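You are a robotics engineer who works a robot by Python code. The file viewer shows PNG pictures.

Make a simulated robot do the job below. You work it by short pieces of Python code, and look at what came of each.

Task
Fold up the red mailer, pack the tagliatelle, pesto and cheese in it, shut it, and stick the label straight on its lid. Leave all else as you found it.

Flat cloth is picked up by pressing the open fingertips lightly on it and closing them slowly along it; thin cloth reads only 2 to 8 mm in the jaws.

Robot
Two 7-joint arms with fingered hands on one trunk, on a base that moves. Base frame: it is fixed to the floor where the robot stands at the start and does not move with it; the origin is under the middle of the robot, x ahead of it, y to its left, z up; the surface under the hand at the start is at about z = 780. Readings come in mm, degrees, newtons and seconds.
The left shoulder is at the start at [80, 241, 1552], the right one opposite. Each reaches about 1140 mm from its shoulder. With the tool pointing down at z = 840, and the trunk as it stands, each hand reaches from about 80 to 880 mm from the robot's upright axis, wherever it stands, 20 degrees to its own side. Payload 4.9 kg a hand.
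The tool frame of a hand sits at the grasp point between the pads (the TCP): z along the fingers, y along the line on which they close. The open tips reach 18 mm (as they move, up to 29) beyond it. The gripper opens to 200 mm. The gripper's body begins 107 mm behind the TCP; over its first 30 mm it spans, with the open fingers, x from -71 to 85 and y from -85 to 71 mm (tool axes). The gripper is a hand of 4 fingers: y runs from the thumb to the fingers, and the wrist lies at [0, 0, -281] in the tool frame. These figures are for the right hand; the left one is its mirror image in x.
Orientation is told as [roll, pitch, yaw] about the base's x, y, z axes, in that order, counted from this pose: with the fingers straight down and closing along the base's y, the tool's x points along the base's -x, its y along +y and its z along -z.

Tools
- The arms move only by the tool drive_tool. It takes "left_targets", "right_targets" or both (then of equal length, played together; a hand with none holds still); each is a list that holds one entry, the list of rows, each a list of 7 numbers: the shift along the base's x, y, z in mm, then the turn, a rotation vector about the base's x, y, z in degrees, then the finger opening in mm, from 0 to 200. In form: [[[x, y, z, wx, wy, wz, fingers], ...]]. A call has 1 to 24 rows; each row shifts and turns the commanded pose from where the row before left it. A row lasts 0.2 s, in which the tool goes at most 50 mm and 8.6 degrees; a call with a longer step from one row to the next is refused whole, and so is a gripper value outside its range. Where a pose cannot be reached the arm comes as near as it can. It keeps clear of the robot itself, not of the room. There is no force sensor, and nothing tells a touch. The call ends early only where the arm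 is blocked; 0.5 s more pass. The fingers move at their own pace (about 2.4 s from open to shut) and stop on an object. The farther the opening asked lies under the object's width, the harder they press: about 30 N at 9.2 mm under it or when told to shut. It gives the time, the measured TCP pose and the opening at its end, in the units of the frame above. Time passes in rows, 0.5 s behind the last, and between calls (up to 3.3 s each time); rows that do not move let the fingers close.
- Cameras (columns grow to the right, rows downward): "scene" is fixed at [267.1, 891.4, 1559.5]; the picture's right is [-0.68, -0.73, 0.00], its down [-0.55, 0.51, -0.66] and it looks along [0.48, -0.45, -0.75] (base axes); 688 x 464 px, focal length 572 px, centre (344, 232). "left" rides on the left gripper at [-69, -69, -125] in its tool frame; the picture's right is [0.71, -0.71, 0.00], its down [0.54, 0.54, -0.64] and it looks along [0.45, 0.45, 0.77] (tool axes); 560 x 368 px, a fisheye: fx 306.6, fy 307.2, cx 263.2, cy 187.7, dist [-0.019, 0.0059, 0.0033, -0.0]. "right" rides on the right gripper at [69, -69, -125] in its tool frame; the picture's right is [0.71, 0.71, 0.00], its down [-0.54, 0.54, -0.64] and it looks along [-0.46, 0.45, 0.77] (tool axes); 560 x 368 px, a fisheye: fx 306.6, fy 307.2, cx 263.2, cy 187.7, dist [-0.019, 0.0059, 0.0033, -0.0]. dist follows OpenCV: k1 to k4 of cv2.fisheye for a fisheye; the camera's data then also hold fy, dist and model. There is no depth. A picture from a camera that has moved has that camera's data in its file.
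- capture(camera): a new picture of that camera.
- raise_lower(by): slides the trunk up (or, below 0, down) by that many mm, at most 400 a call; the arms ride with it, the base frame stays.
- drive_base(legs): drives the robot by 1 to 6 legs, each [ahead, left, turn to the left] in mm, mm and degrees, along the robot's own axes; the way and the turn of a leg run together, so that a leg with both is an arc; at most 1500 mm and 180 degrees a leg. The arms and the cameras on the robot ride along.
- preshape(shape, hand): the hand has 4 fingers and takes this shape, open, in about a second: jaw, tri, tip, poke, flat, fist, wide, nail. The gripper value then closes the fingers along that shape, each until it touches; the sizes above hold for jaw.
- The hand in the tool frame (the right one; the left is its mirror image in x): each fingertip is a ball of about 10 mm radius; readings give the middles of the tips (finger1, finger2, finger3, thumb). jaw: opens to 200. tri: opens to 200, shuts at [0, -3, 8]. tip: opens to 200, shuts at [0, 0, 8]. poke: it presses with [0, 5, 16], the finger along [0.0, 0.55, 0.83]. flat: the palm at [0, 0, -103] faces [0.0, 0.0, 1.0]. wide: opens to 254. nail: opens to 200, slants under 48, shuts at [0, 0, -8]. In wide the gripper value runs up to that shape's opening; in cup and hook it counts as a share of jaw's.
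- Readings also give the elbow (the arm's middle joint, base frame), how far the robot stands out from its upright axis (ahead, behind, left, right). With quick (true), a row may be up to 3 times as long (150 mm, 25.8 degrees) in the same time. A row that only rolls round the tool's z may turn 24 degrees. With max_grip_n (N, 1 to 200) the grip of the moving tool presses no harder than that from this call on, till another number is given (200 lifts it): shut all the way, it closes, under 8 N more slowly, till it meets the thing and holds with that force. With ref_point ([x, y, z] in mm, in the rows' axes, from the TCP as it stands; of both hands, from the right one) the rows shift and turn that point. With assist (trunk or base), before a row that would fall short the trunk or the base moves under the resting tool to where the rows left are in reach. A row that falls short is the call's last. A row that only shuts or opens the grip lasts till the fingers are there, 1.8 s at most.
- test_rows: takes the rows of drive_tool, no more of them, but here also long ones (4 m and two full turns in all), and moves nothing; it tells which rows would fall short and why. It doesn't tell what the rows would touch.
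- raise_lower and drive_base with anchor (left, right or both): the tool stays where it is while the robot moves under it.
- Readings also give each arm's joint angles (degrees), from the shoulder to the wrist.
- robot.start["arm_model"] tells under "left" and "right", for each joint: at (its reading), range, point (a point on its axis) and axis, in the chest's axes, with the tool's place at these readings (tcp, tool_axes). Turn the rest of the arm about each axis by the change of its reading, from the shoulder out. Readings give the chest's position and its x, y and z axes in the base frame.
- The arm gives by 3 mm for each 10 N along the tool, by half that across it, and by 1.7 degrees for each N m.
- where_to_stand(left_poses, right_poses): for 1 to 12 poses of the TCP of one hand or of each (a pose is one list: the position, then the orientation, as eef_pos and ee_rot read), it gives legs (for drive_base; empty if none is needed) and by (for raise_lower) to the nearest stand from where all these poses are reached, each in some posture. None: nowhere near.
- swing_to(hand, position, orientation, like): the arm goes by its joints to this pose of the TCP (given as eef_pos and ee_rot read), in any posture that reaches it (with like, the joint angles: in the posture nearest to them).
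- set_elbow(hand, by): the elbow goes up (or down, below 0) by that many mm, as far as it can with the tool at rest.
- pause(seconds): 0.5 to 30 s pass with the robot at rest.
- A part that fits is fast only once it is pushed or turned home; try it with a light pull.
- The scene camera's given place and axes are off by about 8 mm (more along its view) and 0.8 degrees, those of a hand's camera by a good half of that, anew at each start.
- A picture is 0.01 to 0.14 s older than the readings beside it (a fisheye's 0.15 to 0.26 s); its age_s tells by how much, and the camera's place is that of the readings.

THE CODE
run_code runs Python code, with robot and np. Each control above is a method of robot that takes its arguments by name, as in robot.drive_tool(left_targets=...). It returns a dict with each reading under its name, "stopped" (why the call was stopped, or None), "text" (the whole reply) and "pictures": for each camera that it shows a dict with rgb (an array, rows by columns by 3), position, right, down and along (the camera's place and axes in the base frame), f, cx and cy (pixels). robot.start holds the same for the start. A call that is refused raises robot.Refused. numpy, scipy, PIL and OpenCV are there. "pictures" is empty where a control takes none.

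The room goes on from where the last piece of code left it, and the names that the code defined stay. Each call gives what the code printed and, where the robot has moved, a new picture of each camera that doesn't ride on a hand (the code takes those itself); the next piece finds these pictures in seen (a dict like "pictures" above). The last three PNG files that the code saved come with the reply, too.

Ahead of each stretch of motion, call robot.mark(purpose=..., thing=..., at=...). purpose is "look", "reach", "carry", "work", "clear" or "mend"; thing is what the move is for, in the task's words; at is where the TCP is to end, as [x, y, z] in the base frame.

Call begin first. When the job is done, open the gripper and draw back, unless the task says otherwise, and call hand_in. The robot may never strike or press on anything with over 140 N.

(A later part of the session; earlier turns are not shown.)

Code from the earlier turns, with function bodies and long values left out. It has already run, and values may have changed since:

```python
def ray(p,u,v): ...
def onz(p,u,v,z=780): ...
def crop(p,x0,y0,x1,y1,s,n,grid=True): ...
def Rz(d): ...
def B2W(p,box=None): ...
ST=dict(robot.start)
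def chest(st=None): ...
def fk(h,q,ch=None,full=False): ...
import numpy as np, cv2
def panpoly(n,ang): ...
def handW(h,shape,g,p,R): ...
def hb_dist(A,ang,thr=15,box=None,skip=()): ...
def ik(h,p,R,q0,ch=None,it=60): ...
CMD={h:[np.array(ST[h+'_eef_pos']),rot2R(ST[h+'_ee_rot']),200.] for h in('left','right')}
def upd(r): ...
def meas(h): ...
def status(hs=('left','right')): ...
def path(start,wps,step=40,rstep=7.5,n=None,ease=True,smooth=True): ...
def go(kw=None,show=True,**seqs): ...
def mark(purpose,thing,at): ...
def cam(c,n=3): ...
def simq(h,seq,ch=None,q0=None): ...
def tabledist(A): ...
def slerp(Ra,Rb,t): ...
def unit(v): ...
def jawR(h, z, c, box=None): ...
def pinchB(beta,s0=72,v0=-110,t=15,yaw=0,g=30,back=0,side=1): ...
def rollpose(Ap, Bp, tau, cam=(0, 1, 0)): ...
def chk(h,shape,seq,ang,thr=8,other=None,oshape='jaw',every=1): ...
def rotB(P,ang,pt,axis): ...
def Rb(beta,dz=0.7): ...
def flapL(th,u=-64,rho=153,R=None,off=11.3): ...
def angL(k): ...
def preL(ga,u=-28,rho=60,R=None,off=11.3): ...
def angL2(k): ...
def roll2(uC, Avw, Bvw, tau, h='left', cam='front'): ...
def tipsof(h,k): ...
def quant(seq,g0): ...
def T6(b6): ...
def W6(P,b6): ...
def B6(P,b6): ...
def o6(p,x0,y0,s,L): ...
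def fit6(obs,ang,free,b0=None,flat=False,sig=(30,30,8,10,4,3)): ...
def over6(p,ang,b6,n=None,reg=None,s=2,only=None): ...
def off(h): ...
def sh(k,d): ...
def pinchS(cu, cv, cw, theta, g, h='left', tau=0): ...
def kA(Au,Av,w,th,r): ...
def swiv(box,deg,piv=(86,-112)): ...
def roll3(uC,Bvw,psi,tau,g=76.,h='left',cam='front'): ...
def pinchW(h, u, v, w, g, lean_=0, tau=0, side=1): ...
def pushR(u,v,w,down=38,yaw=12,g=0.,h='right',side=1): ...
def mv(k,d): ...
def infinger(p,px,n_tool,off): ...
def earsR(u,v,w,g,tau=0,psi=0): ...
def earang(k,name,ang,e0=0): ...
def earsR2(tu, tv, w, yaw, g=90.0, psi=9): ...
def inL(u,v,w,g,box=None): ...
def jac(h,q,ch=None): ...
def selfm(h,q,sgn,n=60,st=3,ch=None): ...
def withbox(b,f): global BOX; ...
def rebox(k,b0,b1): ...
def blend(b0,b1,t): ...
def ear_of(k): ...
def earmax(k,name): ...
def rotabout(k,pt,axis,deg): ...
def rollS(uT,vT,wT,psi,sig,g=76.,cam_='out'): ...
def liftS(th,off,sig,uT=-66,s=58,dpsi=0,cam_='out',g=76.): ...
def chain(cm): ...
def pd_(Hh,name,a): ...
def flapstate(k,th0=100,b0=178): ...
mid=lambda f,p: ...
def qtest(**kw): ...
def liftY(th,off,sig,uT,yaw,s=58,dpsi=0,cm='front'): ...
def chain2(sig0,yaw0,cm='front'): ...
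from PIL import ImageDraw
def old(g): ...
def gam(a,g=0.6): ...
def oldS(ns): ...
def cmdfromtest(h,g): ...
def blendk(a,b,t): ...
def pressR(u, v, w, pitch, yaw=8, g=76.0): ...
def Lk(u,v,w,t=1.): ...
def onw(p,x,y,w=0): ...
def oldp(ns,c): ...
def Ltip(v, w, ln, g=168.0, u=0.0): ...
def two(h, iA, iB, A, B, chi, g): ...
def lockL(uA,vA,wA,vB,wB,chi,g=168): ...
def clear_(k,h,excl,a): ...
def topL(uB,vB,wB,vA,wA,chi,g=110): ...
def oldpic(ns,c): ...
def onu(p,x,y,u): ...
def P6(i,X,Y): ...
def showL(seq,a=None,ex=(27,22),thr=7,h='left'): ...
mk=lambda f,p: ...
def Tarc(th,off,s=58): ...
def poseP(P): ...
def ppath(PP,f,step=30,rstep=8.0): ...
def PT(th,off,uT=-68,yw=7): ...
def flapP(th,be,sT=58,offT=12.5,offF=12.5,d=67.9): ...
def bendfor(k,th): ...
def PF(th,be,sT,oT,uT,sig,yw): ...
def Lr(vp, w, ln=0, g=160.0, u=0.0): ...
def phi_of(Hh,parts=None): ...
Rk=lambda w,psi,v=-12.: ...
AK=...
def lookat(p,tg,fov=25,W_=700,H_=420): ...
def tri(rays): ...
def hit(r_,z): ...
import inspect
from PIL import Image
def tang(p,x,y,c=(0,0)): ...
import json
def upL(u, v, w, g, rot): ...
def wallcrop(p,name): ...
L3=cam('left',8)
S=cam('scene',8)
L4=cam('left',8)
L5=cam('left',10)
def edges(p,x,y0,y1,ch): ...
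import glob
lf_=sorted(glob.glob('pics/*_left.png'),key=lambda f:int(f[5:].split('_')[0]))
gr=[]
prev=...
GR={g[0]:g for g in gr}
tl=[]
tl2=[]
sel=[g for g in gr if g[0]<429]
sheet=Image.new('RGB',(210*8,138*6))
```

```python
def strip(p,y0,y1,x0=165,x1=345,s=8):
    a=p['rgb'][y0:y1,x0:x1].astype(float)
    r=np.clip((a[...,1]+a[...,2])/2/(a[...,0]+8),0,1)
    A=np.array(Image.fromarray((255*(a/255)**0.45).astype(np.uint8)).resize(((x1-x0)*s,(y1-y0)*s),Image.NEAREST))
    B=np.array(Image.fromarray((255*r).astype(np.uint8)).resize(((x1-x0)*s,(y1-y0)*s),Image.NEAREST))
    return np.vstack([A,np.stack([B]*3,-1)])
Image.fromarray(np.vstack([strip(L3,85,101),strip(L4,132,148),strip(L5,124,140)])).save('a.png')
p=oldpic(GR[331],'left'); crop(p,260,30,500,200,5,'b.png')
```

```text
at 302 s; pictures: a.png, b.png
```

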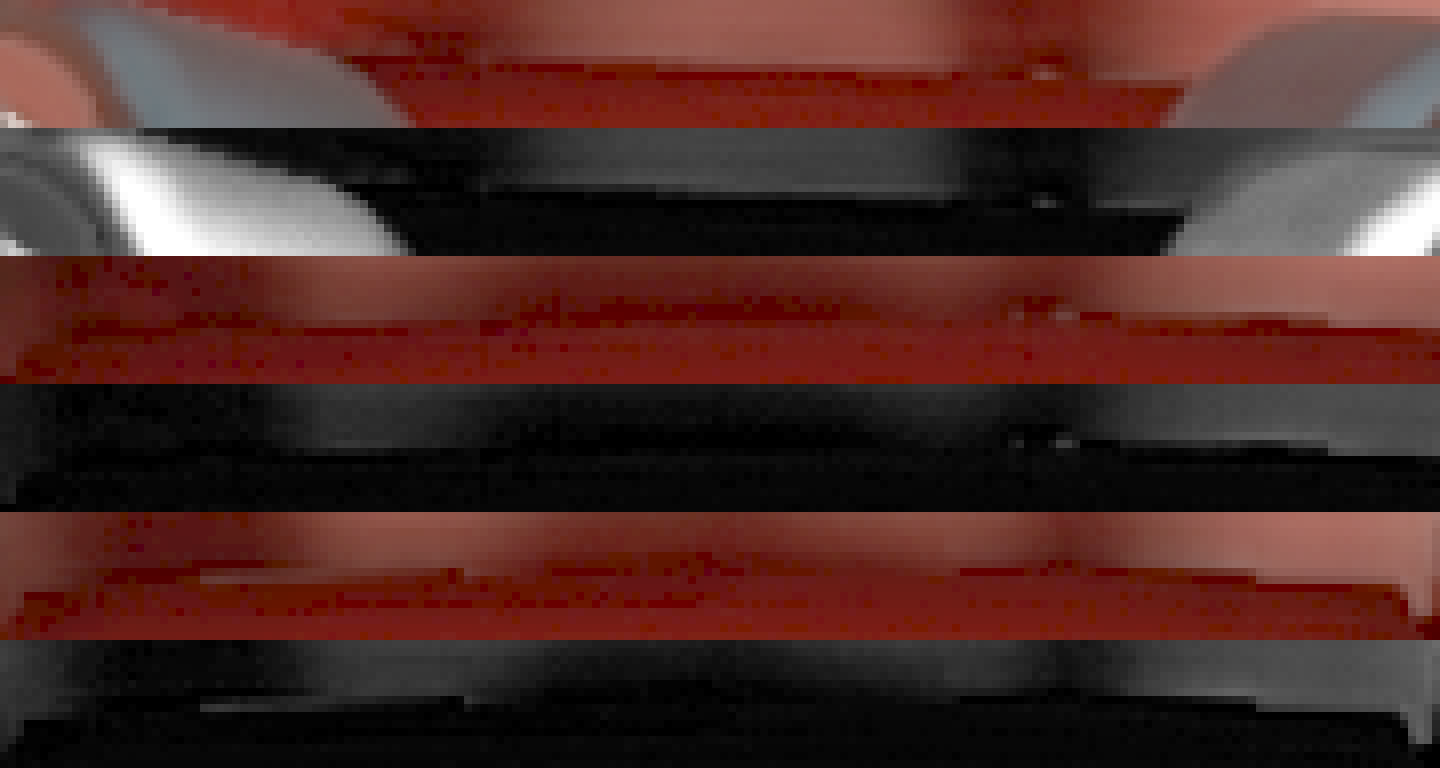

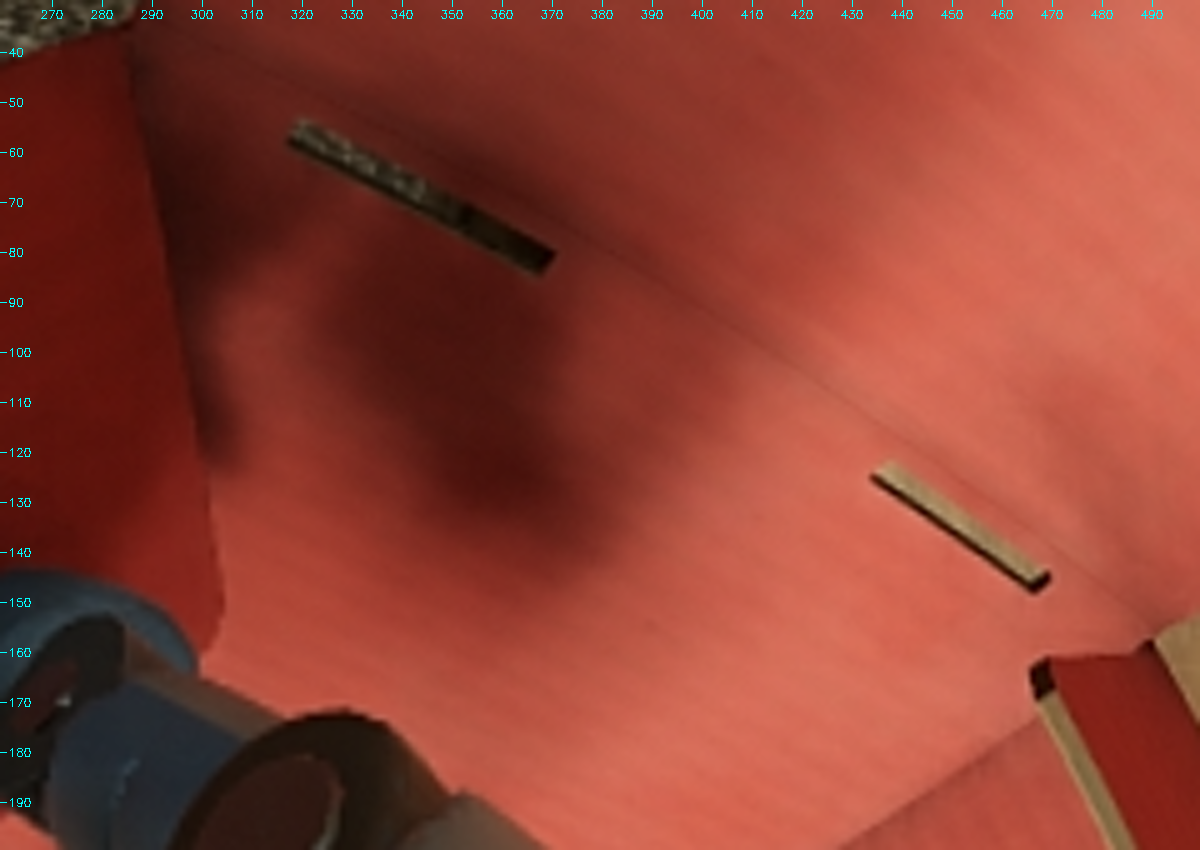

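```python
np.set_printoptions(linewidth=250)
for ch in range(3): print(L5['rgb'][128:136,184:226:2,ch])
print('front'); 
for ch in range(2): print(L5['rgb'][127:135,284:326:2,ch])
p=oldpic(GR[1091],'left'); print('1091')
for ch in range(3): print(p['rgb'][192:200,424:436,ch])
p=oldpic(GR[1035],'left'); print('1035')
for ch in range(3): print(p['rgb'][200:205,146:158,ch])
```

```text
[[24 23 23 22 23 23 23 26 29 34 42 48 51 55 57 57 57 57 56 54 51]
 [23 23 22 21 22 22 22 24 27 32 39 44 47 52 54 53 51 52 51 50 47]
 [21 20 20 20 19 19 19 21 24 28 34 40 43 47 48 46 44 45 44 42 42]
 [19 18 20 22 23 25 25 26 29 32 36 37 37 38 38 36 35 34 31 31 41]
 [20 20 24 32 33 32 31 31 32 34 34 34 32 32 33 32 31 31 30 30 33]
 [25 26 27 29 28 27 27 27 29 30 30 32 32 32 33 32 31 32 32 32 32]
 [29 30 30 30 30 30 30 30 31 33 33 34 35 35 35 34 34 34 34 34 35]
 [32 32 32 32 32 32 32 32 33 34 35 37 38 37 37 36 36 35 36 36 36]]
[[ 1  1  1  1  1  1  1  3  4  5  9 12 14 15 17 16 16 16 15 14 13]
 [ 1  2  2  1  2  1  1  2  4  5  8 12 12 15 16 16 15 15 15 13 10]
 [ 1  1  1  0  0  0  0  1  2  3  6 10 11 14 14 13 12 12 12 10  8]
 [ 0  0  0  2  3  4  4  4  6  7  9  9  8  8  7  6  5  4  2  2  9]
 [ 0  0  2  8 10  8  7  7  6  7  6  5  4  3  3  2  2  1  1  1  2]
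 [ 1  1  1  2  2  1  1  1  1  1  1  1  1  1  1  1  1  0  1  1  1]
 [ 1  1  1  1  1  1  1  2  1  1  1  1  1  1  1  1  1  1  1  1  1]
 [ 2  1  1  1  1  1  1  1  1  1  0  1  0  0  0  0  1  0  1  0  1]]
[[ 1  1  1  1  1  1  1  2  2  4  6  8  9 11 12 12 12 12 11 10  9]
 [ 1  1  2  1  2  1  1  1  2  3  6  8  8 10 12 11 10 11 11  9  7]
 [ 1  1  0  0  0  0  0  0  0  1  4  7  8 10 10  9  9  9  9  7  5]
 [ 0  0  0  1  1  3  3  3  4  5  6  6  5  5  4  3  3  2  0  0  6]
 [ 0  0  0  7  8  7  6  5  4  5  4  3  1  1  1  1  1  0  0  0  1]
 [ 1  1  0  0  0  0  0  0  0  0  0  0  0  0  0  0  0  0  0  0  0]
 [ 0  1  1  0  0  0  1  0  0  0  0  0  1  1  1  1  1  0  1  1  1]
 [ 1  1  1  1  0  0  0  0  0  0  0  0  0  0  0  0  0  0  0  0  0]]
front
[[54 51 48 45 42 37 33 30 33 35 40 45 51 56 62 68 74 82 86 87 92]
 [52 48 46 44 39 34 31 28 30 33 38 44 50 56 60 68 72 80 85 84 89]
 [47 44 42 39 35 31 27 25 28 30 35 42 49 54 58 64 69 78 83 82 87]
 [40 37 36 35 32 29 25 25 26 29 32 39 45 48 54 59 64 73 79 80 84]
 [36 31 31 30 30 30 29 29 29 28 28 29 30 31 32 35 36 40 45 64 73]
 [36 36 35 35 35 34 34 34 32 31 31 31 31 29 29 28 28 27 28 46 55]
 [37 37 37 37 38 37 36 36 35 34 35 34 34 33 32 31 30 30 30 33 34]
 [39 39 39 39 39 39 39 39 37 36 36 36 35 35 34 34 32 32 34 35 35]]
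[[14 13 12 10  9  6  5  3  5  6  8 11 16 18 20 24 26 29 31 31 34]
 [14 12 12 10  8  5  5  3  4  5  8 11 15 19 20 25 26 30 32 30 33]
 [11 10 10  8  6  4  3  2  4  4  7 12 16 18 20 25 26 31 34 32 34]
 [ 7  6  6  5  3  2  0  0  2  3  5 11 14 16 21 24 28 33 36 34 34]
 [ 3  0  0  0  0  1  1  1  2  0  0  1  1  2  3  5  6  8 10 24 29]
 [ 2  2  2  2  2  2  2  2  1  1  2  2  2  1  1  0  0  0  0 12 16]
 [ 1  2  2  2  2  2  2  2  2  2  2  2  2  3  2  2  1  1  1  0  0]
 [ 2  1  2  2  2  2  2  2  2  2  2  2  1  2  2  2  2  2  2  2  2]]
1091
[[151 151 148 145 132 104  74  52  57  60  61  63]
 [151 150 147 139 119 105  52  54  60  61  62  64]
 [150 148 144 127  97  89  52  57  61  62  63  65]
 [151 148 143 126 106  55  52  59  62  63  64  66]
 [150 147 134 102  94  51  55  60  62  63  65  67]
 [149 144 128  98  68  51  57  60  62  63  65  68]
 [148 138 116  97  51  53  58  60  62  64  66  69]
 [148 128  96  83  51  55  59  60  61  64  66  69]]
[[62 62 62 64 63 48 25  2  2  3  2  2]
 [62 62 63 62 55 53  4  2  4  3  2  2]
 [62 62 62 56 39 40  2  3  4  3  2  2]
 [63 62 64 60 53  6  0  3  3  3  2  2]
 [62 64 60 42 45  3  2  3  3  3  2  3]
 [62 64 60 43 20  1  3  3  2  2  2  3]
 [63 62 54 46  3  1  3  2  3  3  3  3]
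 [66 57 39 34  1  2  3  2  2  2  2  3]]
[[50 50 50 53 52 39 19  0  0  2  1  1]
 [50 50 51 51 46 46  0  0  2  2  1  1]
 [50 50 51 45 30 33  0  1  2  2  1  1]
 [51 50 53 50 45  1  0  2  2  2  2  1]
 [50 52 49 33 38  0  0  1  1  1  1  1]
 [50 53 50 35 14  0  1  1  0  0  1  1]
 [52 51 44 39  0  0  1  0  1  1  1  1]
 [55 47 31 28  0  0  1  0  0  0  1  1]]
1035
[[ 73  68  80 104 107 103 105 105 106 109 111 115]
 [ 75  70  65  77 120 101 105 105 106 109 112 115]
 [ 76  74  67  72 112  98 104 106 107 108 113 116]
 [ 76  73  67  76 121  98 100 104 107 110 112 115]
 [ 75  74  69  69  94 120 104 103 107 110 113 115]]
[[19 16 33 57 54 42 41 39 39 40 41 42]
 [20 17 16 31 71 44 41 40 39 40 41 42]
 [20 19 17 27 67 44 42 41 40 40 42 43]
 [19 19 17 31 78 48 41 39 40 42 41 43]
 [19 20 17 23 51 73 49 40 41 42 43 43]]
[[14 11 26 49 45 33 32 31 31 32 32 33]
 [14 11 10 23 62 35 33 31 30 31 33 33]
 [14 13 11 20 58 35 34 32 31 31 33 34]
 [15 13 11 24 68 38 32 31 32 33 32 33]
 [14 15 12 16 43 64 39 32 32 33 33 34]]
at 302 s; pictures: none, as the robot has not moved
```

```python
from scipy.spatial.transform import Rotation as Rot
def chestat(x,y,h,z=1462.9):
    R=Rz(h); return (np.array([x,y,z])+R@np.array([3.,-5,0]),R)
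def wR(h,z,c):   # world-frame version of jawR
    return jawR(h,z,c,np.array([0,0,783.6,0.]))
def eerot(R):
    R0_=np.array([[-1,0,0],[0,1,0],[0,0,-1.]]); return Rot.from_matrix(R@R0_.T).as_euler('xyz',degrees=True)
print(eerot(CMD['left'][1]),ST['left_ee_rot'], eerot(meas('right')[1]),ST['right_ee_rot'])
qn=np.array(ST['right_joint angles'])
Rt_=wR('right',(0.1,0,-1),(-1,0,0))
for q0 in ([20,10,-20,105,10,-110,-45],[40,15,-50,105,25,-110,-45],[0,10,10,105,10,-110,-45]):
    r=ik('right',np.array([460,-380,900.]),Rt_,np.array(q0,float)); print(r)
```

```text
[  0.    0.  -50.8] [0.1, -0.2, -50.8] [ 47.6  33.3 -38.3] [47.6, 33.3, -38.3]
(array([  33.4 ,   -5.67,  -11.3 ,  124.77,    1.07, -113.93,  -66.73]), 0.09957708066625542)
(array([  70.11,   -8.1 ,  -44.79,  124.76,   -3.58, -113.81,  -72.46]), 0.022622880176579575)
(array([   6.6 ,   -5.72,   13.77,  124.75,    3.56, -113.81,  -63.65]), 0.027155141556032023)
at 302 s; pictures: none, as the robot has not moved
```

```python
pt_=np.array([510,-390,900.]); Rt_=wR('right',(0.2,0,-1),(-1,0,0))
qt,e=ik('right',pt_,Rt_,np.array([20,5,-5,115,5,-110,-60.])); print(qt,e)
for t in np.linspace(0,1,7):
    p,R,pts,ax=fk('right',qn+(qt-qn)*t,full=True); H_=handW('right','jaw',76,p,R)
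    print(round(t,2),p.round(),'elbow',pts[3].round(),'tab',tabledist(H_).min().round(),hb_dist(H_,AK,60))
# tagliatelle
for st in [(255,430,-28),(250,400,-25),(250,380,-30),(250,450,-15)]:
    ch=chestat(*st); q=np.array(ST['left_joint angles']); print(st)
    for p,z in [((745,119,903),(0,0,-1)),((780,390,960),(0.1,0,-1)),((1080,450,960),(0.1,0,-1)),((1110,650,940),(0.05,0,-1)),((1108,820,900),(0,0,-1)),((1108,820,802),(0,0,-1))]:
        R=wR('left',z,(-0.07,-1,0)); q,e=ik('left',np.array(p,float),R,q,ch); P,RR,pts,ax=fk('left',q,ch,True)
        print('  ',p,q.round(),round(e,1),'elbow',pts[3].round())
```

```text
[  23.65   -2.62   -2.12  121.14    4.17 -107.96  -64.89] 0.041969112095973565
0.0 [ 532. -215.  928.] elbow [  76. -391. 1039.] tab 102.0 {}
0.17 [ 502. -223.  881.] elbow [  50. -358. 1030.] tab 57.0 {}
0.33 [ 486. -231.  854.] elbow [  38. -322. 1023.] tab 36.0 {}
0.5 [ 486. -248.  844.] elbow [  41. -289. 1018.] tab 28.0 {}
0.67 [ 495. -279.  850.] elbow [  55. -264. 1015.] tab 33.0 {}
0.83 [ 507. -327.  869.] elbow [  77. -250. 1014.] tab 57.0 {}
1.0 [ 510. -390.  900.] elbow [  99. -249. 1014.] tab 94.0 {}
(255, 430, -28)
   (745, 119, 903) [ -48.   20.   24.   96.   -8. -114.   91.] 0.3 elbow [ 496.  426. 1055.]
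   (780, 390, 960) [-104.  -33.   78.  129.   31. -115.  112.] 0.0 elbow [ 622.  752. 1084.]
   (1080, 450, 960) [-107.  -58.   86.   95.   59.  -93.  105.] 149.1 elbow [ 731.  841. 1226.]
   (1110, 650, 940) [-106.  -64.   89.   81.   63.  -84.   77.] 0.0 elbow [ 743.  863. 1268.]
   (1108, 820, 900) [-99. -65.  89.  67.  67. -80.  58.] 0.0 elbow [ 711.  899. 1272.]
   (1108, 820, 802) [-104.  -59.   88.   54.   65.  -71.   52.] 0.0 elbow [ 723.  857. 1233.]
(250, 400, -25)
   (745, 119, 903) [ -48.   18.   23.   97.   -8. -114.   89.] 0.1 elbow [ 487.  416. 1051.]
   (780, 390, 960) [-103.  -32.   79.  129.   30. -115.  108.] 0.0 elbow [ 594.  740. 1081.]
   (1080, 450, 960) [-107.  -66.   80.  101.   59.  -68.   98.] 65.4 elbow [ 722.  856. 1276.]
   (1110, 650, 940) [-107.  -66.   87.   80.   65.  -80.   76.] 9.1 elbow [ 723.  857. 1280.]
   (1108, 820, 900) [-104.  -66.   89.   61.   69.  -78.   54.] 0.0 elbow [ 709.  873. 1281.]
   (1108, 820, 802) [-107.  -56.   97.   50.   58.  -73.   48.] 19.3 elbow [ 700.  831. 1217.]
(250, 380, -30)
   (745, 119, 903) [ -63.   17.   48.  104.  -14. -115.   82.] 0.2 elbow [ 457.  384. 1045.]
   (780, 390, 960) [ -88.   27.  108.  133.  -29. -115.   33.] 0.0 elbow [ 380.  357. 1060.]
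   (1080, 450, 960) [ -20.   42.   64.   91.  -37. -103.   21.] 0.1 elbow [ 666.  333. 1143.]
   (1110, 650, 940) [   4.   45.   61.   80.  -38. -100.    6.] 0.0 elbow [ 748.  432. 1163.]
   (1108, 820, 900) [ 25.  50.  58.  62. -41. -93.  -3.] 0.0 elbow [ 792.  552. 1191.]
   (1108, 820, 802) [ 30.  48.  58.  47. -40. -81.   1.] 0.0 elbow [ 782.  583. 1182.]
(250, 450, -15)
   (745, 119, 903) [ -54.   29.   19.   81.   -9. -109.   91.] 0.0 elbow [ 488.  431. 1090.]
   (780, 390, 960) [ -88.   25.   81.  119.  -30. -115.   48.] 0.0 elbow [ 384.  458. 1061.]
   (1080, 450, 960) [-34.  49.  59.  75. -40. -96.  33.] 0.1 elbow [ 642.  417. 1185.]
   (1110, 650, 940) [-16.  49.  59.  70. -40. -96.  17.] 0.0 elbow [ 707.  509. 1188.]
   (1108, 820, 900) [  3.  51.  57.  58. -41. -91.   8.] 0.0 elbow [ 748.  616. 1202.]
   (1108, 820, 802) [  9.  50.  57.  42. -41. -79.  12.] 0.0 elbow [ 745.  653. 1195.]
at 302 s; pictures: none, as the robot has not moved
```

```python
RLt=wR('left',(0.27,0,-1),(-0.1,-1,0))
kT=[np.array([760,390,1075.]),RLt,110.]
k1=upL(-28,150,150,110,90); k1[1]=slerp(k1[1],RLt,0.2)
k2=[np.array([745,300,1020.]),slerp(CMD['left'][1],RLt,0.65),110.]
sL=path(CMD['left'],[k1,k2,kT],step=45,rstep=6)
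chk('left','jaw',sL,AK,thr=35); print(qtest(left=sL),simq('left',sL)[-1].round())
pt_=np.array([510,-390,925.]); Rt_=wR('right',(0.27,0,-1),(-1,0,0))
qt,e=ik('right',pt_,Rt_,np.array([20,5,-5,115,5,-110,-60.])); print(qt,e)
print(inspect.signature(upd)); 
```

```text
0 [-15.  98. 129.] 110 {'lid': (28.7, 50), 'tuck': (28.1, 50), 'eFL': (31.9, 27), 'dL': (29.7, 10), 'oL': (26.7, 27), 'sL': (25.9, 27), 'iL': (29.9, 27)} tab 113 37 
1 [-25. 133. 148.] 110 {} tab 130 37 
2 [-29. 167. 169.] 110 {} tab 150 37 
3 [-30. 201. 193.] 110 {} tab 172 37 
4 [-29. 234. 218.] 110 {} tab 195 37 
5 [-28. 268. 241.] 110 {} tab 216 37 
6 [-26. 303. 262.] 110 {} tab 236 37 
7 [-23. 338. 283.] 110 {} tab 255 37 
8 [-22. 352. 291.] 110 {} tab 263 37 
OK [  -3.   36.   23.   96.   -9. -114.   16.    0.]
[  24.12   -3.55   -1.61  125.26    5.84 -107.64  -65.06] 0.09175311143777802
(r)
at 302 s; pictures: scene
```

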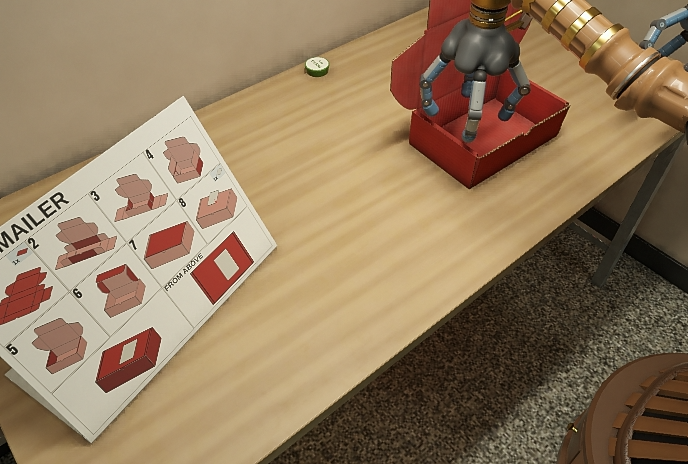

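```python
RLt=wR('left',(0.34,0,-1),(-0.1,-1,0))
kT=[np.array([760,390,1078.]),RLt,110.]
k1=upL(-28,150,150,110,90); k1[1]=slerp(k1[1],RLt,0.2)
k2=[np.array([745,300,1020.]),slerp(CMD['left'][1],RLt,0.65),110.]
sL=path(CMD['left'],[k1,k2,kT],step=45,rstep=6)
assert qtest(left=sL)=='OK'
mark('reach','tagliatelle',[1105,820,800])
go(left=sL,show=False)
mark('clear','red mailer',pt_)
r=robot.swing_to(hand='right',position=pt_.tolist(),orientation=eerot(Rt_).tolist(),like=qt.tolist())
upd(r); print(r['text'][:300])
CMD['right']=[pt_.copy(),Rt_.copy(),76.]
status()
Lp=cam('left'); Rp=cam('right')
Image.fromarray(Lp['rgb']).resize((1120,736),Image.LANCZOS).save('l.png')
Image.fromarray(Rp['rgb']).resize((1120,736),Image.LANCZOS).save('r.png')
```

```text
["left joints allow a turn about the tool's z of: [250.0, -210.0]"]
time_s: 311.5
left_eef_pos: [760.3, 390.9, 1077.4]
left_ee_rot: [14.5, -12.0, -52.1]
left_gripper_width: 109.9
left_shape: jaw
left_fingertips: [[-64.2, 0.4, 8.2], [0.3, 64.8, 8.2], [64.7, -0.1, 8.7], [0.0, -65.0, 8.5]]
left_joint angles: [-3.1, 33.3, 23.6, 100.3, -6.9, -113.1, 16.6]
left_elbow: [35
t 311.5 stopped None base [1.1, 3.2, -0.0] chest [5.3, -0.4, 1462.2]
left p [ 760.3  390.9 1077.4] box [-21.8 353.4 293.8] err [ 0.3  0.9 -0.6] rerr [-0.2  0.  -0.2] g 109.9 
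   q [-3.1, 33.3, 23.6, 100.3, -6.9, -113.1, 16.6] elbow [359.1, 244.2, 1111.2] 
   tips [[-64.2, 0.4, 8.2], [0.3, 64.8, 8.2], [64.7, -0.1, 8.7], [0.0, -65.0, 8.5]]
right p [ 509.9 -389.2  925.3] box [-192.1 -448.   141.7] err [-0.1  0.8  0.3] rerr [ 0.2  0.2 -0.2] g 76.3 
   q [15.5, -3.7, 7.1, 125.8, 6.6, -108.0, -64.6] elbow [89.7, -249.7, 1011.8] 
   tips [[47.0, 0.3, 8.4], [-0.2, 47.4, 8.1], [-48.0, -0.5, 8.1], [-0.3, -47.5, 8.1]]
at 312 s; pictures: scene, l.png, r.png
```

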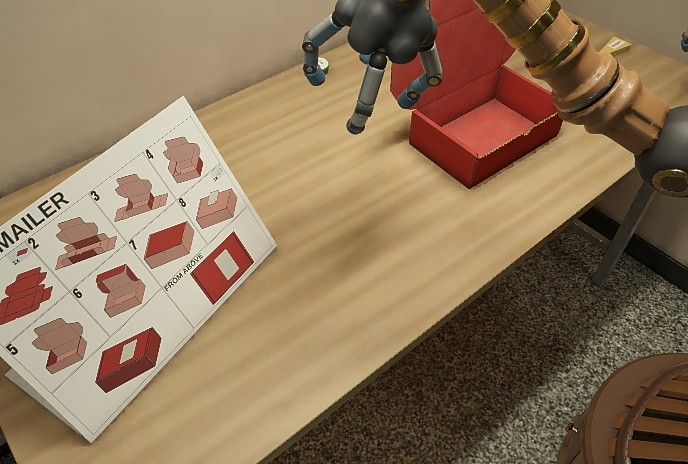

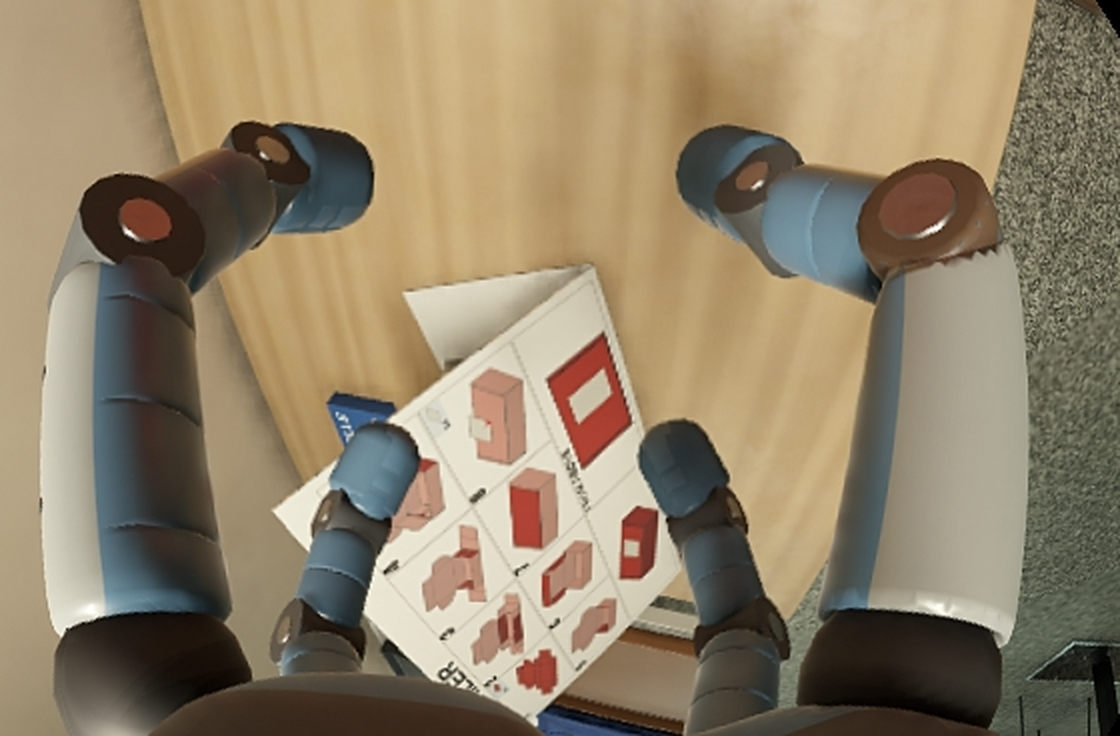

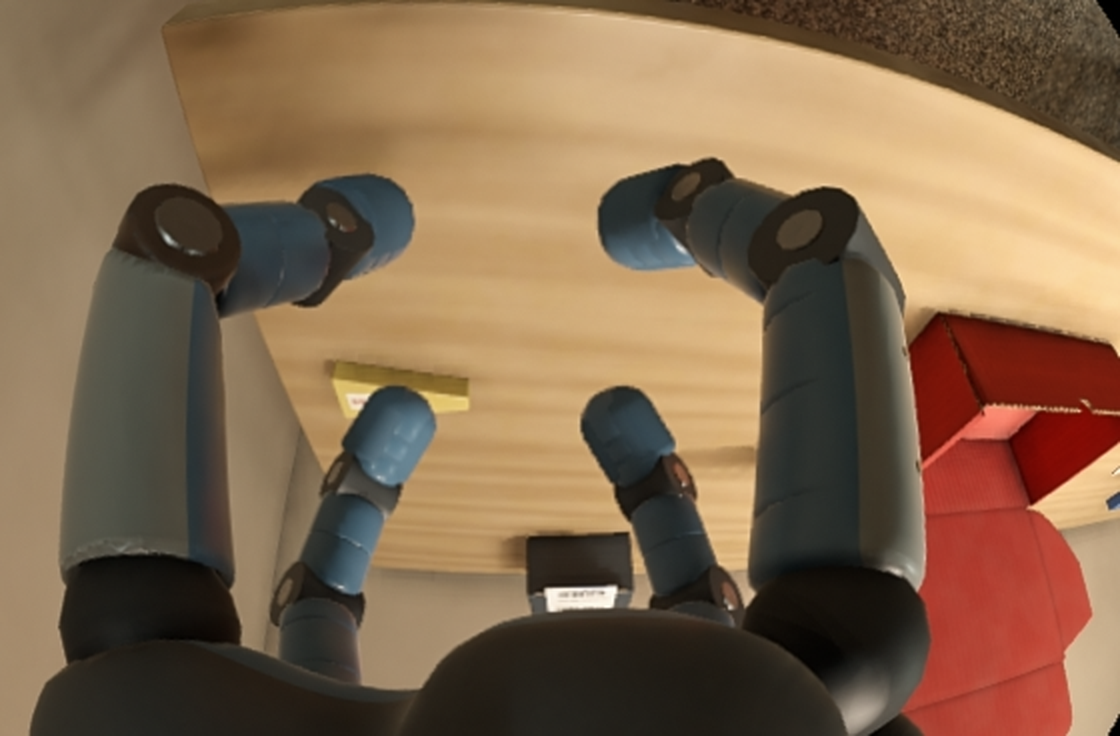

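```python
Lp=cam('left',10); LA=Lp
im,fn=lookat(Lp,np.array([1105,790,800.]),fov=16,W_=900,H_=700); Image.fromarray(np.array(im)).save('a.png')
im,fn=lookat(Lp,np.array([850,1500,800.]),fov=50,W_=1100,H_=600); Image.fromarray(np.array(im)).save('b.png')
RA=cam('right',6)
```

```text
at 312 s; pictures: a.png, b.png
```

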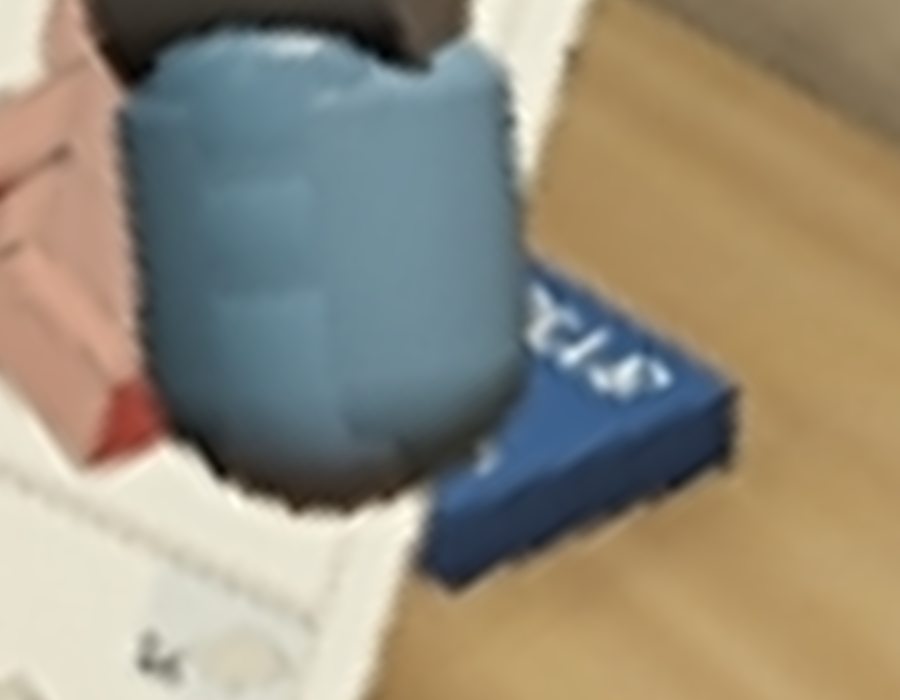

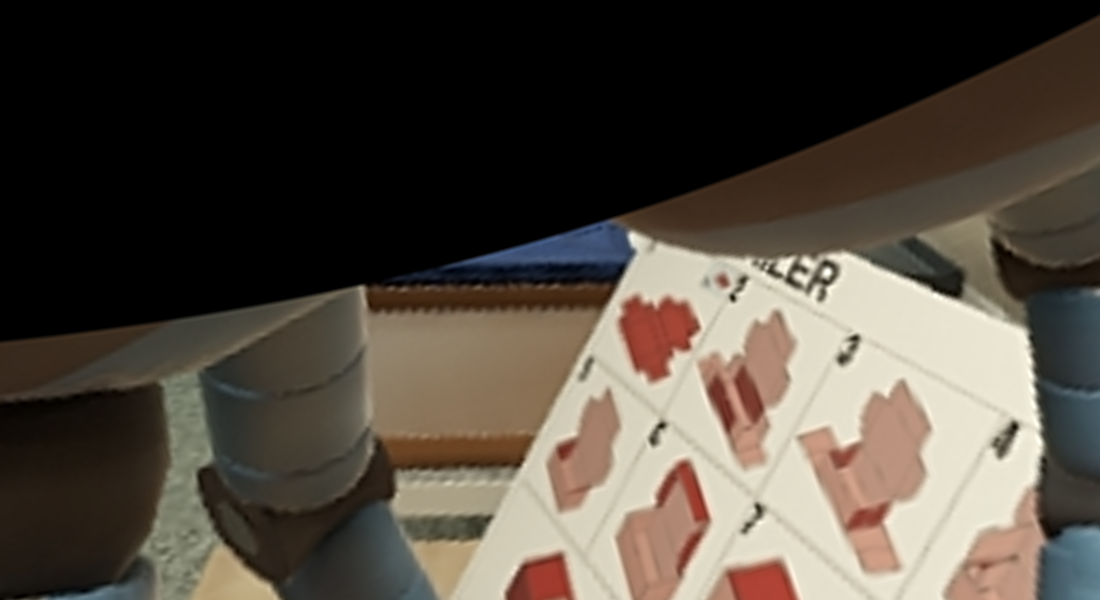

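```python
print('table corner',onz(RA,81.5,13.5,781.3).round(),'edge',onz(RA,105,98,781.3).round(),onz(RA,150,214,781.3).round(),'back',onz(RA,230,286,781.3).round())
print('back edge L',onz(LA,70,0,781.3).round(),onz(LA,115,145,781.3).round(),onz(LA,150,238,781.3).round())
def rr(p,x,y):
    r=ray(p,x,y); d=np.array(r[1] if isinstance(r,tuple) else r); return (np.array(p['position'],float),d/np.linalg.norm(d))
def tri2(rs):
    A=np.zeros((3,3));b=np.zeros(3)
    for o,d in rs:
        M=np.eye(3)-np.outer(d,d);A+=M;b+=M@o
    x=np.linalg.solve(A,b); return x,[round(float(np.linalg.norm((np.eye(3)-np.outer(d,d))@(x-o))),1) for o,d in rs]
print('card top corner',tri2([rr(LA,136.5,256),rr(S,183.5,96.5)]))
print('carton corners',onz(LA,166,196.5,781.3).round(),onz(LA,197,200.5,781.3).round())
print('cheese',onz(RA,167.5,180,781.3).round(),onz(RA,234,189,781.3).round())
def leg_for(x1,y1,h1,cur=None):
    x0,y0,h0=cur or ST['robot x, y, heading']; th=np.radians(h1-h0)
    d=Rz(-h0)@np.array([x1-x0,y1-y0,0]); s=np.sinc(th/2/np.pi); a=Rz(-(h1-h0)/2)@d/s
    return [round(float(a[0]),1),round(float(a[1]),1),round(float(h1-h0),2)]
def ride(leg,P,n=8,cur=None):
    x0,y0,h0=cur or ST['robot x, y, heading']; rel=Rz(-h0)@(np.array(P,float)-[x0,y0,0]); out=[]
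    for t in np.linspace(0,1,n+1):
        th=leg[2]*t; d=Rz(h0+th/2)@np.array([leg[0],leg[1],0])*t*np.sinc(np.radians(th)/2/np.pi)
        out.append(np.array([x0,y0,0])+d+Rz(h0+th)@rel)
    return np.array(out)
leg=leg_for(250,420,-25); print(leg)
print(ride(leg,[1.1,3.2,0]).round()[:,:2].tolist()); print(ride(leg,CMD['left'][0]).round().tolist()); print(ride(leg,CMD['right'][0]).round().tolist())
```

```text
table corner [ 458. -546.  781.] edge [ 559. -555.  781.] [ 804. -574.  781.] back [1201. -474.  781.]
back edge L [1246.  249.  781.] [1255.  598.  781.] [1290.  936.  781.]
card top corner (array([ 962.56,  571.74, 1045.46]), [1.6, 1.6])
carton corners [1150.  739.  781.] [1059.  733.  781.]
cheese [ 709. -517.  781.] [ 730. -425.  781.]
[154.0, 464.5, -25.0]
[[1.0, 3.0], [22.0, 61.0], [46.0, 117.0], [73.0, 172.0], [103.0, 225.0], [136.0, 277.0], [171.0, 327.0], [209.0, 374.0], [250.0, 420.0]]
[[760.0, 390.0, 1078.0], [801.0, 406.0, 1078.0], [842.0, 419.0, 1078.0], [885.0, 430.0, 1078.0], [927.0, 439.0, 1078.0], [971.0, 445.0, 1078.0], [1014.0, 449.0, 1078.0], [1058.0, 451.0, 1078.0], [1101.0, 450.0, 1078.0]]
[[510.0, -390.0, 925.0], [509.0, -360.0, 925.0], [509.0, -329.0, 925.0], [511.0, -299.0, 925.0], [514.0, -269.0, 925.0], [520.0, -239.0, 925.0], [527.0, -209.0, 925.0], [535.0, -180.0, 925.0], [545.0, -151.0, 925.0]]
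at 312 s; pictures: none, as the robot has not moved
```

```python
def after_base(r,old_base,hands=('left','right')):
    upd(r); nb=ST['robot x, y, heading']
    for h in hands:
        p,R=meas(h)[:2]; CMD[h]=[np.array(p,float),np.array(R),CMD[h][2]]
mark('reach','tagliatelle',[1105,820,800])
ob=list(ST['robot x, y, heading'])
r=robot.drive_base(legs=[leg]); print(r['stopped'], [l for l in r['text'].split('\n') if not l.startswith(('left_','right_'))])
after_base(r,ob); status()
Lp=cam('left',6); LB=Lp
Image.fromarray(Lp['rgb']).resize((1120,736),Image.LANCZOS).save('l.png')
im,fn=lookat(Lp,np.array([1105,810,800.]),fov=26,W_=900,H_=700); Image.fromarray(np.array(im)).save('a.png')
```

```text
None ['time_s: 315.0', 'trunk travel left (down, up): [-481.0, 359.0]', 'robot x, y, heading: [252.3, 407.8, -25.6]', 'stands out: [832.0, 300.0, 480.0, 467.0]', 'chest position: [255.9, 407.1, 1462.9]', 'chest axes: [[0.9024, -0.4308, -0.0036], [0.4308, 0.9024, -0.0002], [0.0033, -0.0014, 1.0]]']
t 315.0 stopped None base [252.3, 407.8, -25.6] chest [255.9, 407.1, 1462.9]
left p [1105.3  436.  1078. ] box [316.9 433.1 294.4] err [0. 0. 0.] rerr [0. 0. 0.] g 109.9 
   q [-3.0, 33.4, 23.6, 100.3, -6.9, -113.1, 16.6] elbow [680.6, 474.8, 1109.3] 
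   tips [[-64.2, 0.4, 8.2], [0.3, 64.8, 8.2], [64.7, -0.1, 8.7], [0.0, -65.0, 8.5]]
right p [ 544.2 -162.   925.5] box [-180.9 -218.5  141.9] err [0. 0. 0.] rerr [0. 0. 0.] g 76.3 
   q [15.5, -3.7, 7.1, 125.8, 6.6, -108.0, -64.5] elbow [225.0, 142.6, 1014.7] 
   tips [[47.0, 0.3, 8.4], [-0.2, 47.4, 8.1], [-48.0, -0.5, 8.1], [-0.3, -47.5, 8.1]]
at 315 s; pictures: scene, l.png, a.png
```

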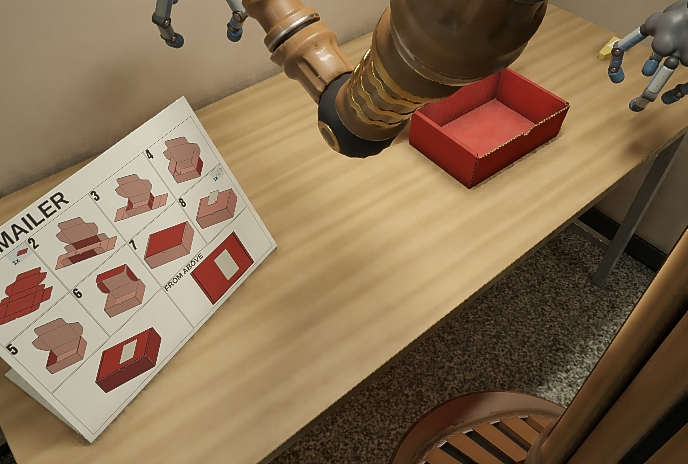

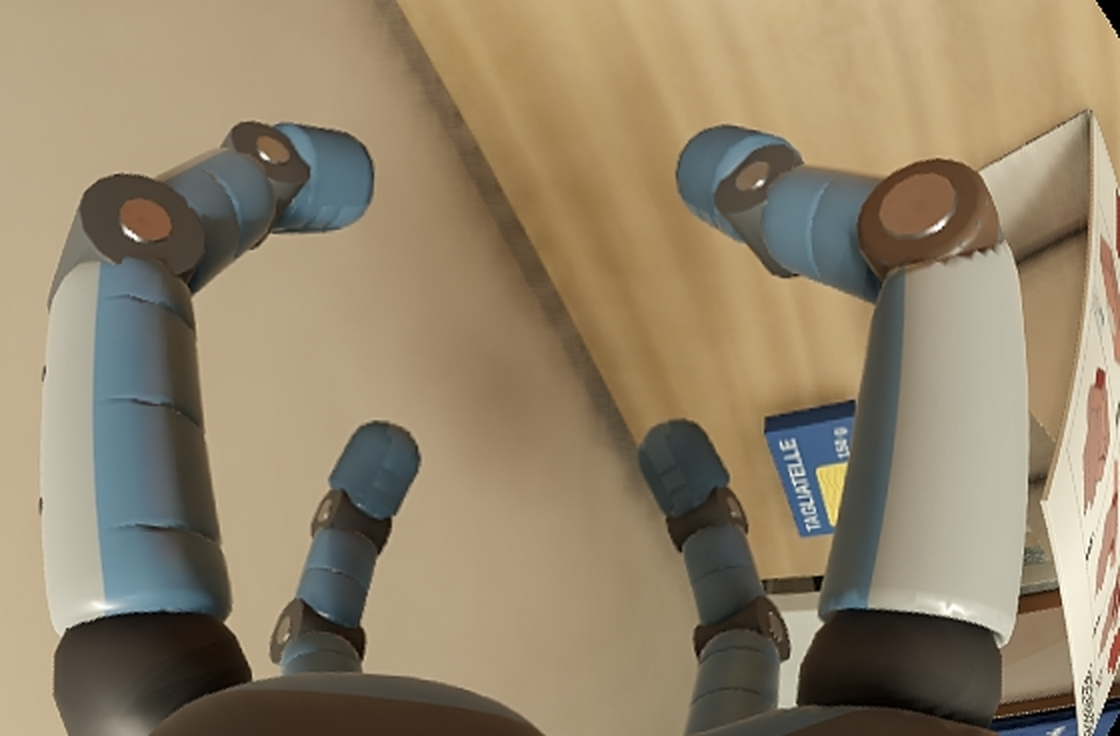

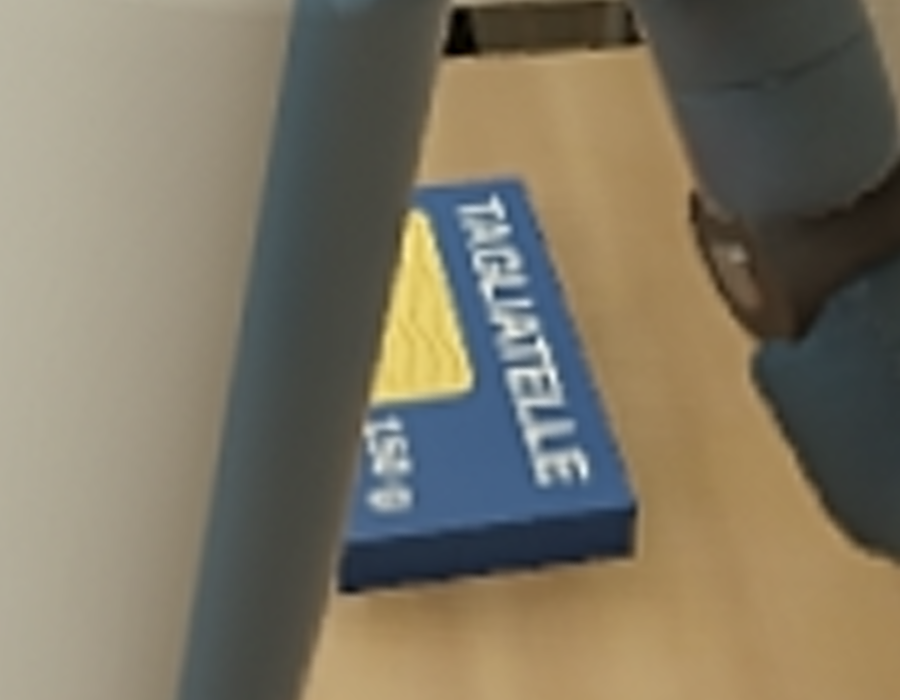

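```python
print(fk('left',ST['left_joint angles'])[0].round(1),ST['left_eef_pos'])
b1=hit(fn(634,553),781.3); b2=hit(fn(341,592),781.3); print(b1,b2)
for h_ in (20,22,25): print(h_,hit(fn(637,503),781.3+h_).round(1),hit(fn(345,542),781.3+h_).round(1),hit(fn(521,179),781.3+h_).round(1),hit(fn(415,187),781.3+h_).round(1))
print('wall foot',[onz(LB,x/2,y/2,781.3).round() for x,y in [(400,0),(520,230),(640,440)]])
print('card base',onz(LB,544,56,781.3).round())
```

```text
[1101.4  437.3 1081.8] [1105.3, 436.0, 1078.0]
[1144.  734.  781.] [1059.  735.  781.]
20 [1144.  735.  801.] [1061.  735.  801.] [1145.  891.  801.] [1109.  893.  801.]
22 [1143.  733.  803.] [1061.  733.  803.] [1145.  888.  803.] [1109.  890.  803.]
25 [1142.  730.  806.] [1061.  731.  806.] [1144.  884.  806.] [1108.  886.  806.]
wall foot [array([1246.,  287.,  781.]), array([1266.,  493.,  781.]), array([1270.,  733.,  781.])]
card base [819. 539. 781.]
at 315 s; pictures: none, as the robot has not moved
```

```python
CT0=np.array([963,572,1045.]); CT1=np.array([865,975,1045.]); CB0=np.array([820,538,781.]); CB1=np.array([722,941,781.])
CARD=np.array([(1-s)*((1-t)*CB0+t*CB1)+s*((1-t)*CT0+t*CT1) for s in np.linspace(0,1,16) for t in np.linspace(0,1,30)])
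def wallx(y): return 1236+0.069*(y-118)-5      # back wall, a little conservative
def wally(x): return -546-0.075*(x-458)+3      # side wall
def armpts(h,q,ch=None):
    P,R,pts,ax=fk(h,q[:7],ch,True); wr_=P-R[:,2]*281; out=[]
    for a,b,r0,r1 in [(pts[1],pts[3],75,60),(pts[3],pts[4],60,60),(pts[4],pts[5],60,45),(pts[5],wr_,48,45),(wr_,P-R[:,2]*165,42,42)]:
        for t in np.linspace(0,1,8): out.append([*(a+(b-a)*t),r0+(r1-r0)*t])
    return np.array(out)
def cloud_d(A,C): return float((np.linalg.norm(A[:,None,:3]-C[None],axis=2)-A[:,3:4]).min())
def lidcloud(ang=None):
    ang=ang or AK; out=[]
    for n in ('lid','tuck','dL','dR'):
        P=np.array(panpoly(n,ang)); c=P.mean(0)
        for a,b in zip(P,np.roll(P,1,0)):
            for t in np.linspace(0,1,8):
                for s in (1,0.66,0.33): out.append(c+(a+(b-a)*t-c)*s)
    return np.array(out)
def chk2(h,seq,shape='jaw',ch=None,q0=None,ang=None,thr=25):
    Q=simq(h,seq,ch,q0); LC=lidcloud(ang)
    for i,(k,q) in enumerate(zip(seq,Q)):
        H_=handW(h,shape,k[2],k[0],k[1]); A=armpts(h,q,ch); al=np.vstack([H_[:,:4],A])
        print(i,k[0].round(),round(float(k[2])),'q',q.round().astype(int).tolist(),'card h/a',round(cloud_d(H_,CARD)),round(cloud_d(A,CARD)),'lid a',round(cloud_d(A,LC)),'wall',round((wallx(al[:,1])-al[:,0]-al[:,3]).min()),round((al[:,1]-al[:,3]-wally(al[:,0])).min()),'tab',round(tabledist(H_).min()),hb_dist(H_,ang or AK,thr))
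print(lidcloud().max(0),lidcloud().min(0))
RG=wR('left',(0,0,-1),(0,-1,0))
kh=[np.array([1102,795,885.]),RG,162.]
k1=[np.array([1118,600,1010.]),slerp(CMD['left'][1],RG,0.55),135.]
sL=path(CMD['left'],[k1,kh],step=45,rstep=6)
chk2('left',sL+[[np.array([1102,813,801.5]),RG,162.]]); print(qtest(left=sL))
```

```text
[ 87.4  195.   326.99] [  85.28 -195.     83.  ]
0 [1108.  456. 1071.] 113 q [-2, 34, 24, 98, -8, -113, 17, 0] card h/a 116 151 lid a 996 wall 67 950 tab 257 {}
1 [1112.  495. 1057.] 119 q [1, 34, 25, 96, -9, -113, 17, 0] card h/a 107 134 lid a 1005 wall 64 983 tab 245 {}
2 [1116.  533. 1041.] 125 q [4, 35, 26, 94, -10, -113, 17, 0] card h/a 89 119 lid a 1015 wall 63 1004 tab 231 {}
3 [1118.  571. 1024.] 130 q [6, 35, 27, 91, -12, -113, 18, 0] card h/a 70 105 lid a 1025 wall 64 1017 tab 215 {}
4 [1118.  607. 1006.] 136 q [9, 36, 28, 88, -13, -112, 18, 0] card h/a 61 93 lid a 1034 wall 66 1030 tab 199 {}
5 [1117.  644.  987.] 141 q [12, 36, 29, 85, -14, -110, 17, 0] card h/a 65 81 lid a 1042 wall 70 1045 tab 180 {}
6 [1116.  679.  966.] 146 q [14, 36, 30, 81, -15, -108, 17, 0] card h/a 78 70 lid a 1051 wall 75 1059 tab 161 {}
7 [1113.  714.  944.] 150 q [17, 36, 30, 78, -16, -106, 17, 0] card h/a 93 58 lid a 1061 wall 81 1059 tab 140 {}
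8 [1109.  748.  920.] 155 q [20, 37, 31, 73, -17, -104, 16, 0] card h/a 107 47 lid a 1072 wall 87 1059 tab 118 {}
9 [1104.  782.  895.] 160 q [24, 38, 31, 68, -19, -101, 17, 0] card h/a 114 36 lid a 1084 wall 90 1059 tab 95 {}
10 [1102.  795.  885.] 162 q [25, 38, 31, 66, -19, -100, 17, 0] card h/a 117 31 lid a 1090 wall 92 1059 tab 86 {}
11 [1102.  813.  802.] 162 q [29, 39, 32, 53, -19, -88, 17, 0] card h/a 144 -10 lid a 1102 wall 93 1059 tab 2 {}
OK
at 315 s; pictures: scene
```

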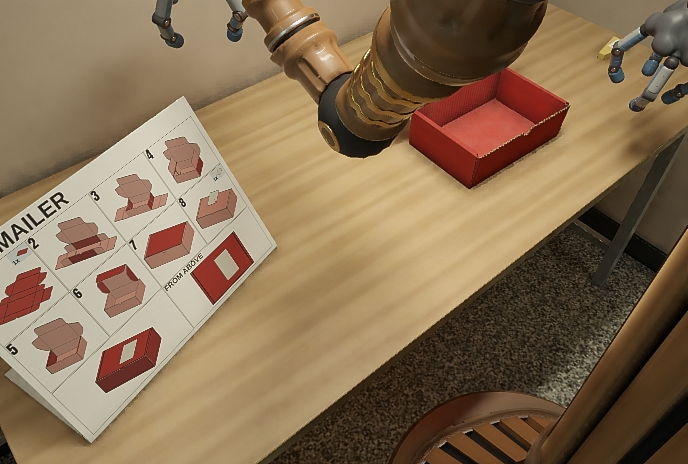

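```python
def lidcloud(ang=None):
    ang=ang or AK; out=[]
    for n in ('lid','tuck','dL','dR'):
        P=np.array(panpoly(n,ang)); c=P.mean(0)
        for a,b in zip(P,np.roll(P,1,0)):
            for t in np.linspace(0,1,8):
                for s in (1,0.66,0.33): out.append(B2W(c+(a+(b-a)*t-c)*s))
    return np.array(out)
ch0=chest()
for dz in (0,40,70,90):
    ch=(ch0[0]+[0,0,dz],ch0[1])
    for j3 in (32,55,75,95):
        q=np.array([29-(j3-32)*0.4,39,j3,53,-19-(j3-32),-88,17.]); q,e=ik('left',np.array([1102,813,801.5]),RG,q,ch)
        P,R,pts,ax=fk('left',q,ch,True); print(dz,q.round(),round(e,1),'elbow',pts[3].round(),'card',round(cloud_d(armpts('left',q,ch),CARD)))
```

```text
0 [ 29.  39.  32.  53. -19. -88.  17.] 0.0 elbow [ 733.  632. 1137.] card -10
0 [ 20.  44.  55.  53. -35. -84.   9.] 0.0 elbow [ 758.  595. 1160.] card 4
0 [ 16.  51.  74.  53. -50. -78.   3.] 0.1 elbow [ 784.  571. 1192.] card 25
0 [ 14.  58.  90.  53. -64. -72.  -1.] 0.0 elbow [ 808.  560. 1229.] card 49
40 [ 31.  40.  31.  45. -20. -81.  18.] 0.1 elbow [ 738.  642. 1183.] card 12
40 [ 23.  45.  55.  45. -36. -78.  11.] 0.0 elbow [ 759.  613. 1202.] card 24
40 [ 19.  50.  73.  45. -51. -73.   6.] 0.1 elbow [ 781.  594. 1228.] card 42
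40 [ 18.  57.  90.  45. -65. -67.   2.] 0.0 elbow [ 802.  586. 1257.] card 63
70 [ 33.  42.  31.  37. -21. -76.  19.] 0.0 elbow [ 745.  655. 1223.] card 32
70 [ 27.  46.  54.  37. -37. -72.  13.] 0.0 elbow [ 762.  633. 1238.] card 42
70 [ 23.  50.  72.  37. -52. -69.   9.] 0.2 elbow [ 779.  619. 1257.] card 56
70 [ 22.  55.  89.  37. -66. -64.   6.] 0.1 elbow [ 796.  614. 1279.] card 71
90 [ 35.  44.  31.  30. -22. -71.  20.] 0.1 elbow [ 753.  668. 1255.] card 47
90 [ 30.  47.  53.  30. -39. -68.  15.] 0.2 elbow [ 766.  652. 1266.] card 55
90 [ 27.  51.  71.  30. -54. -65.  12.] 0.0 elbow [ 779.  643. 1280.] card 65
90 [ 26.  54.  87.  30. -68. -61.  10.] 0.2 elbow [ 791.  639. 1295.] card 77
at 315 s; pictures: none, as the robot has not moved
```

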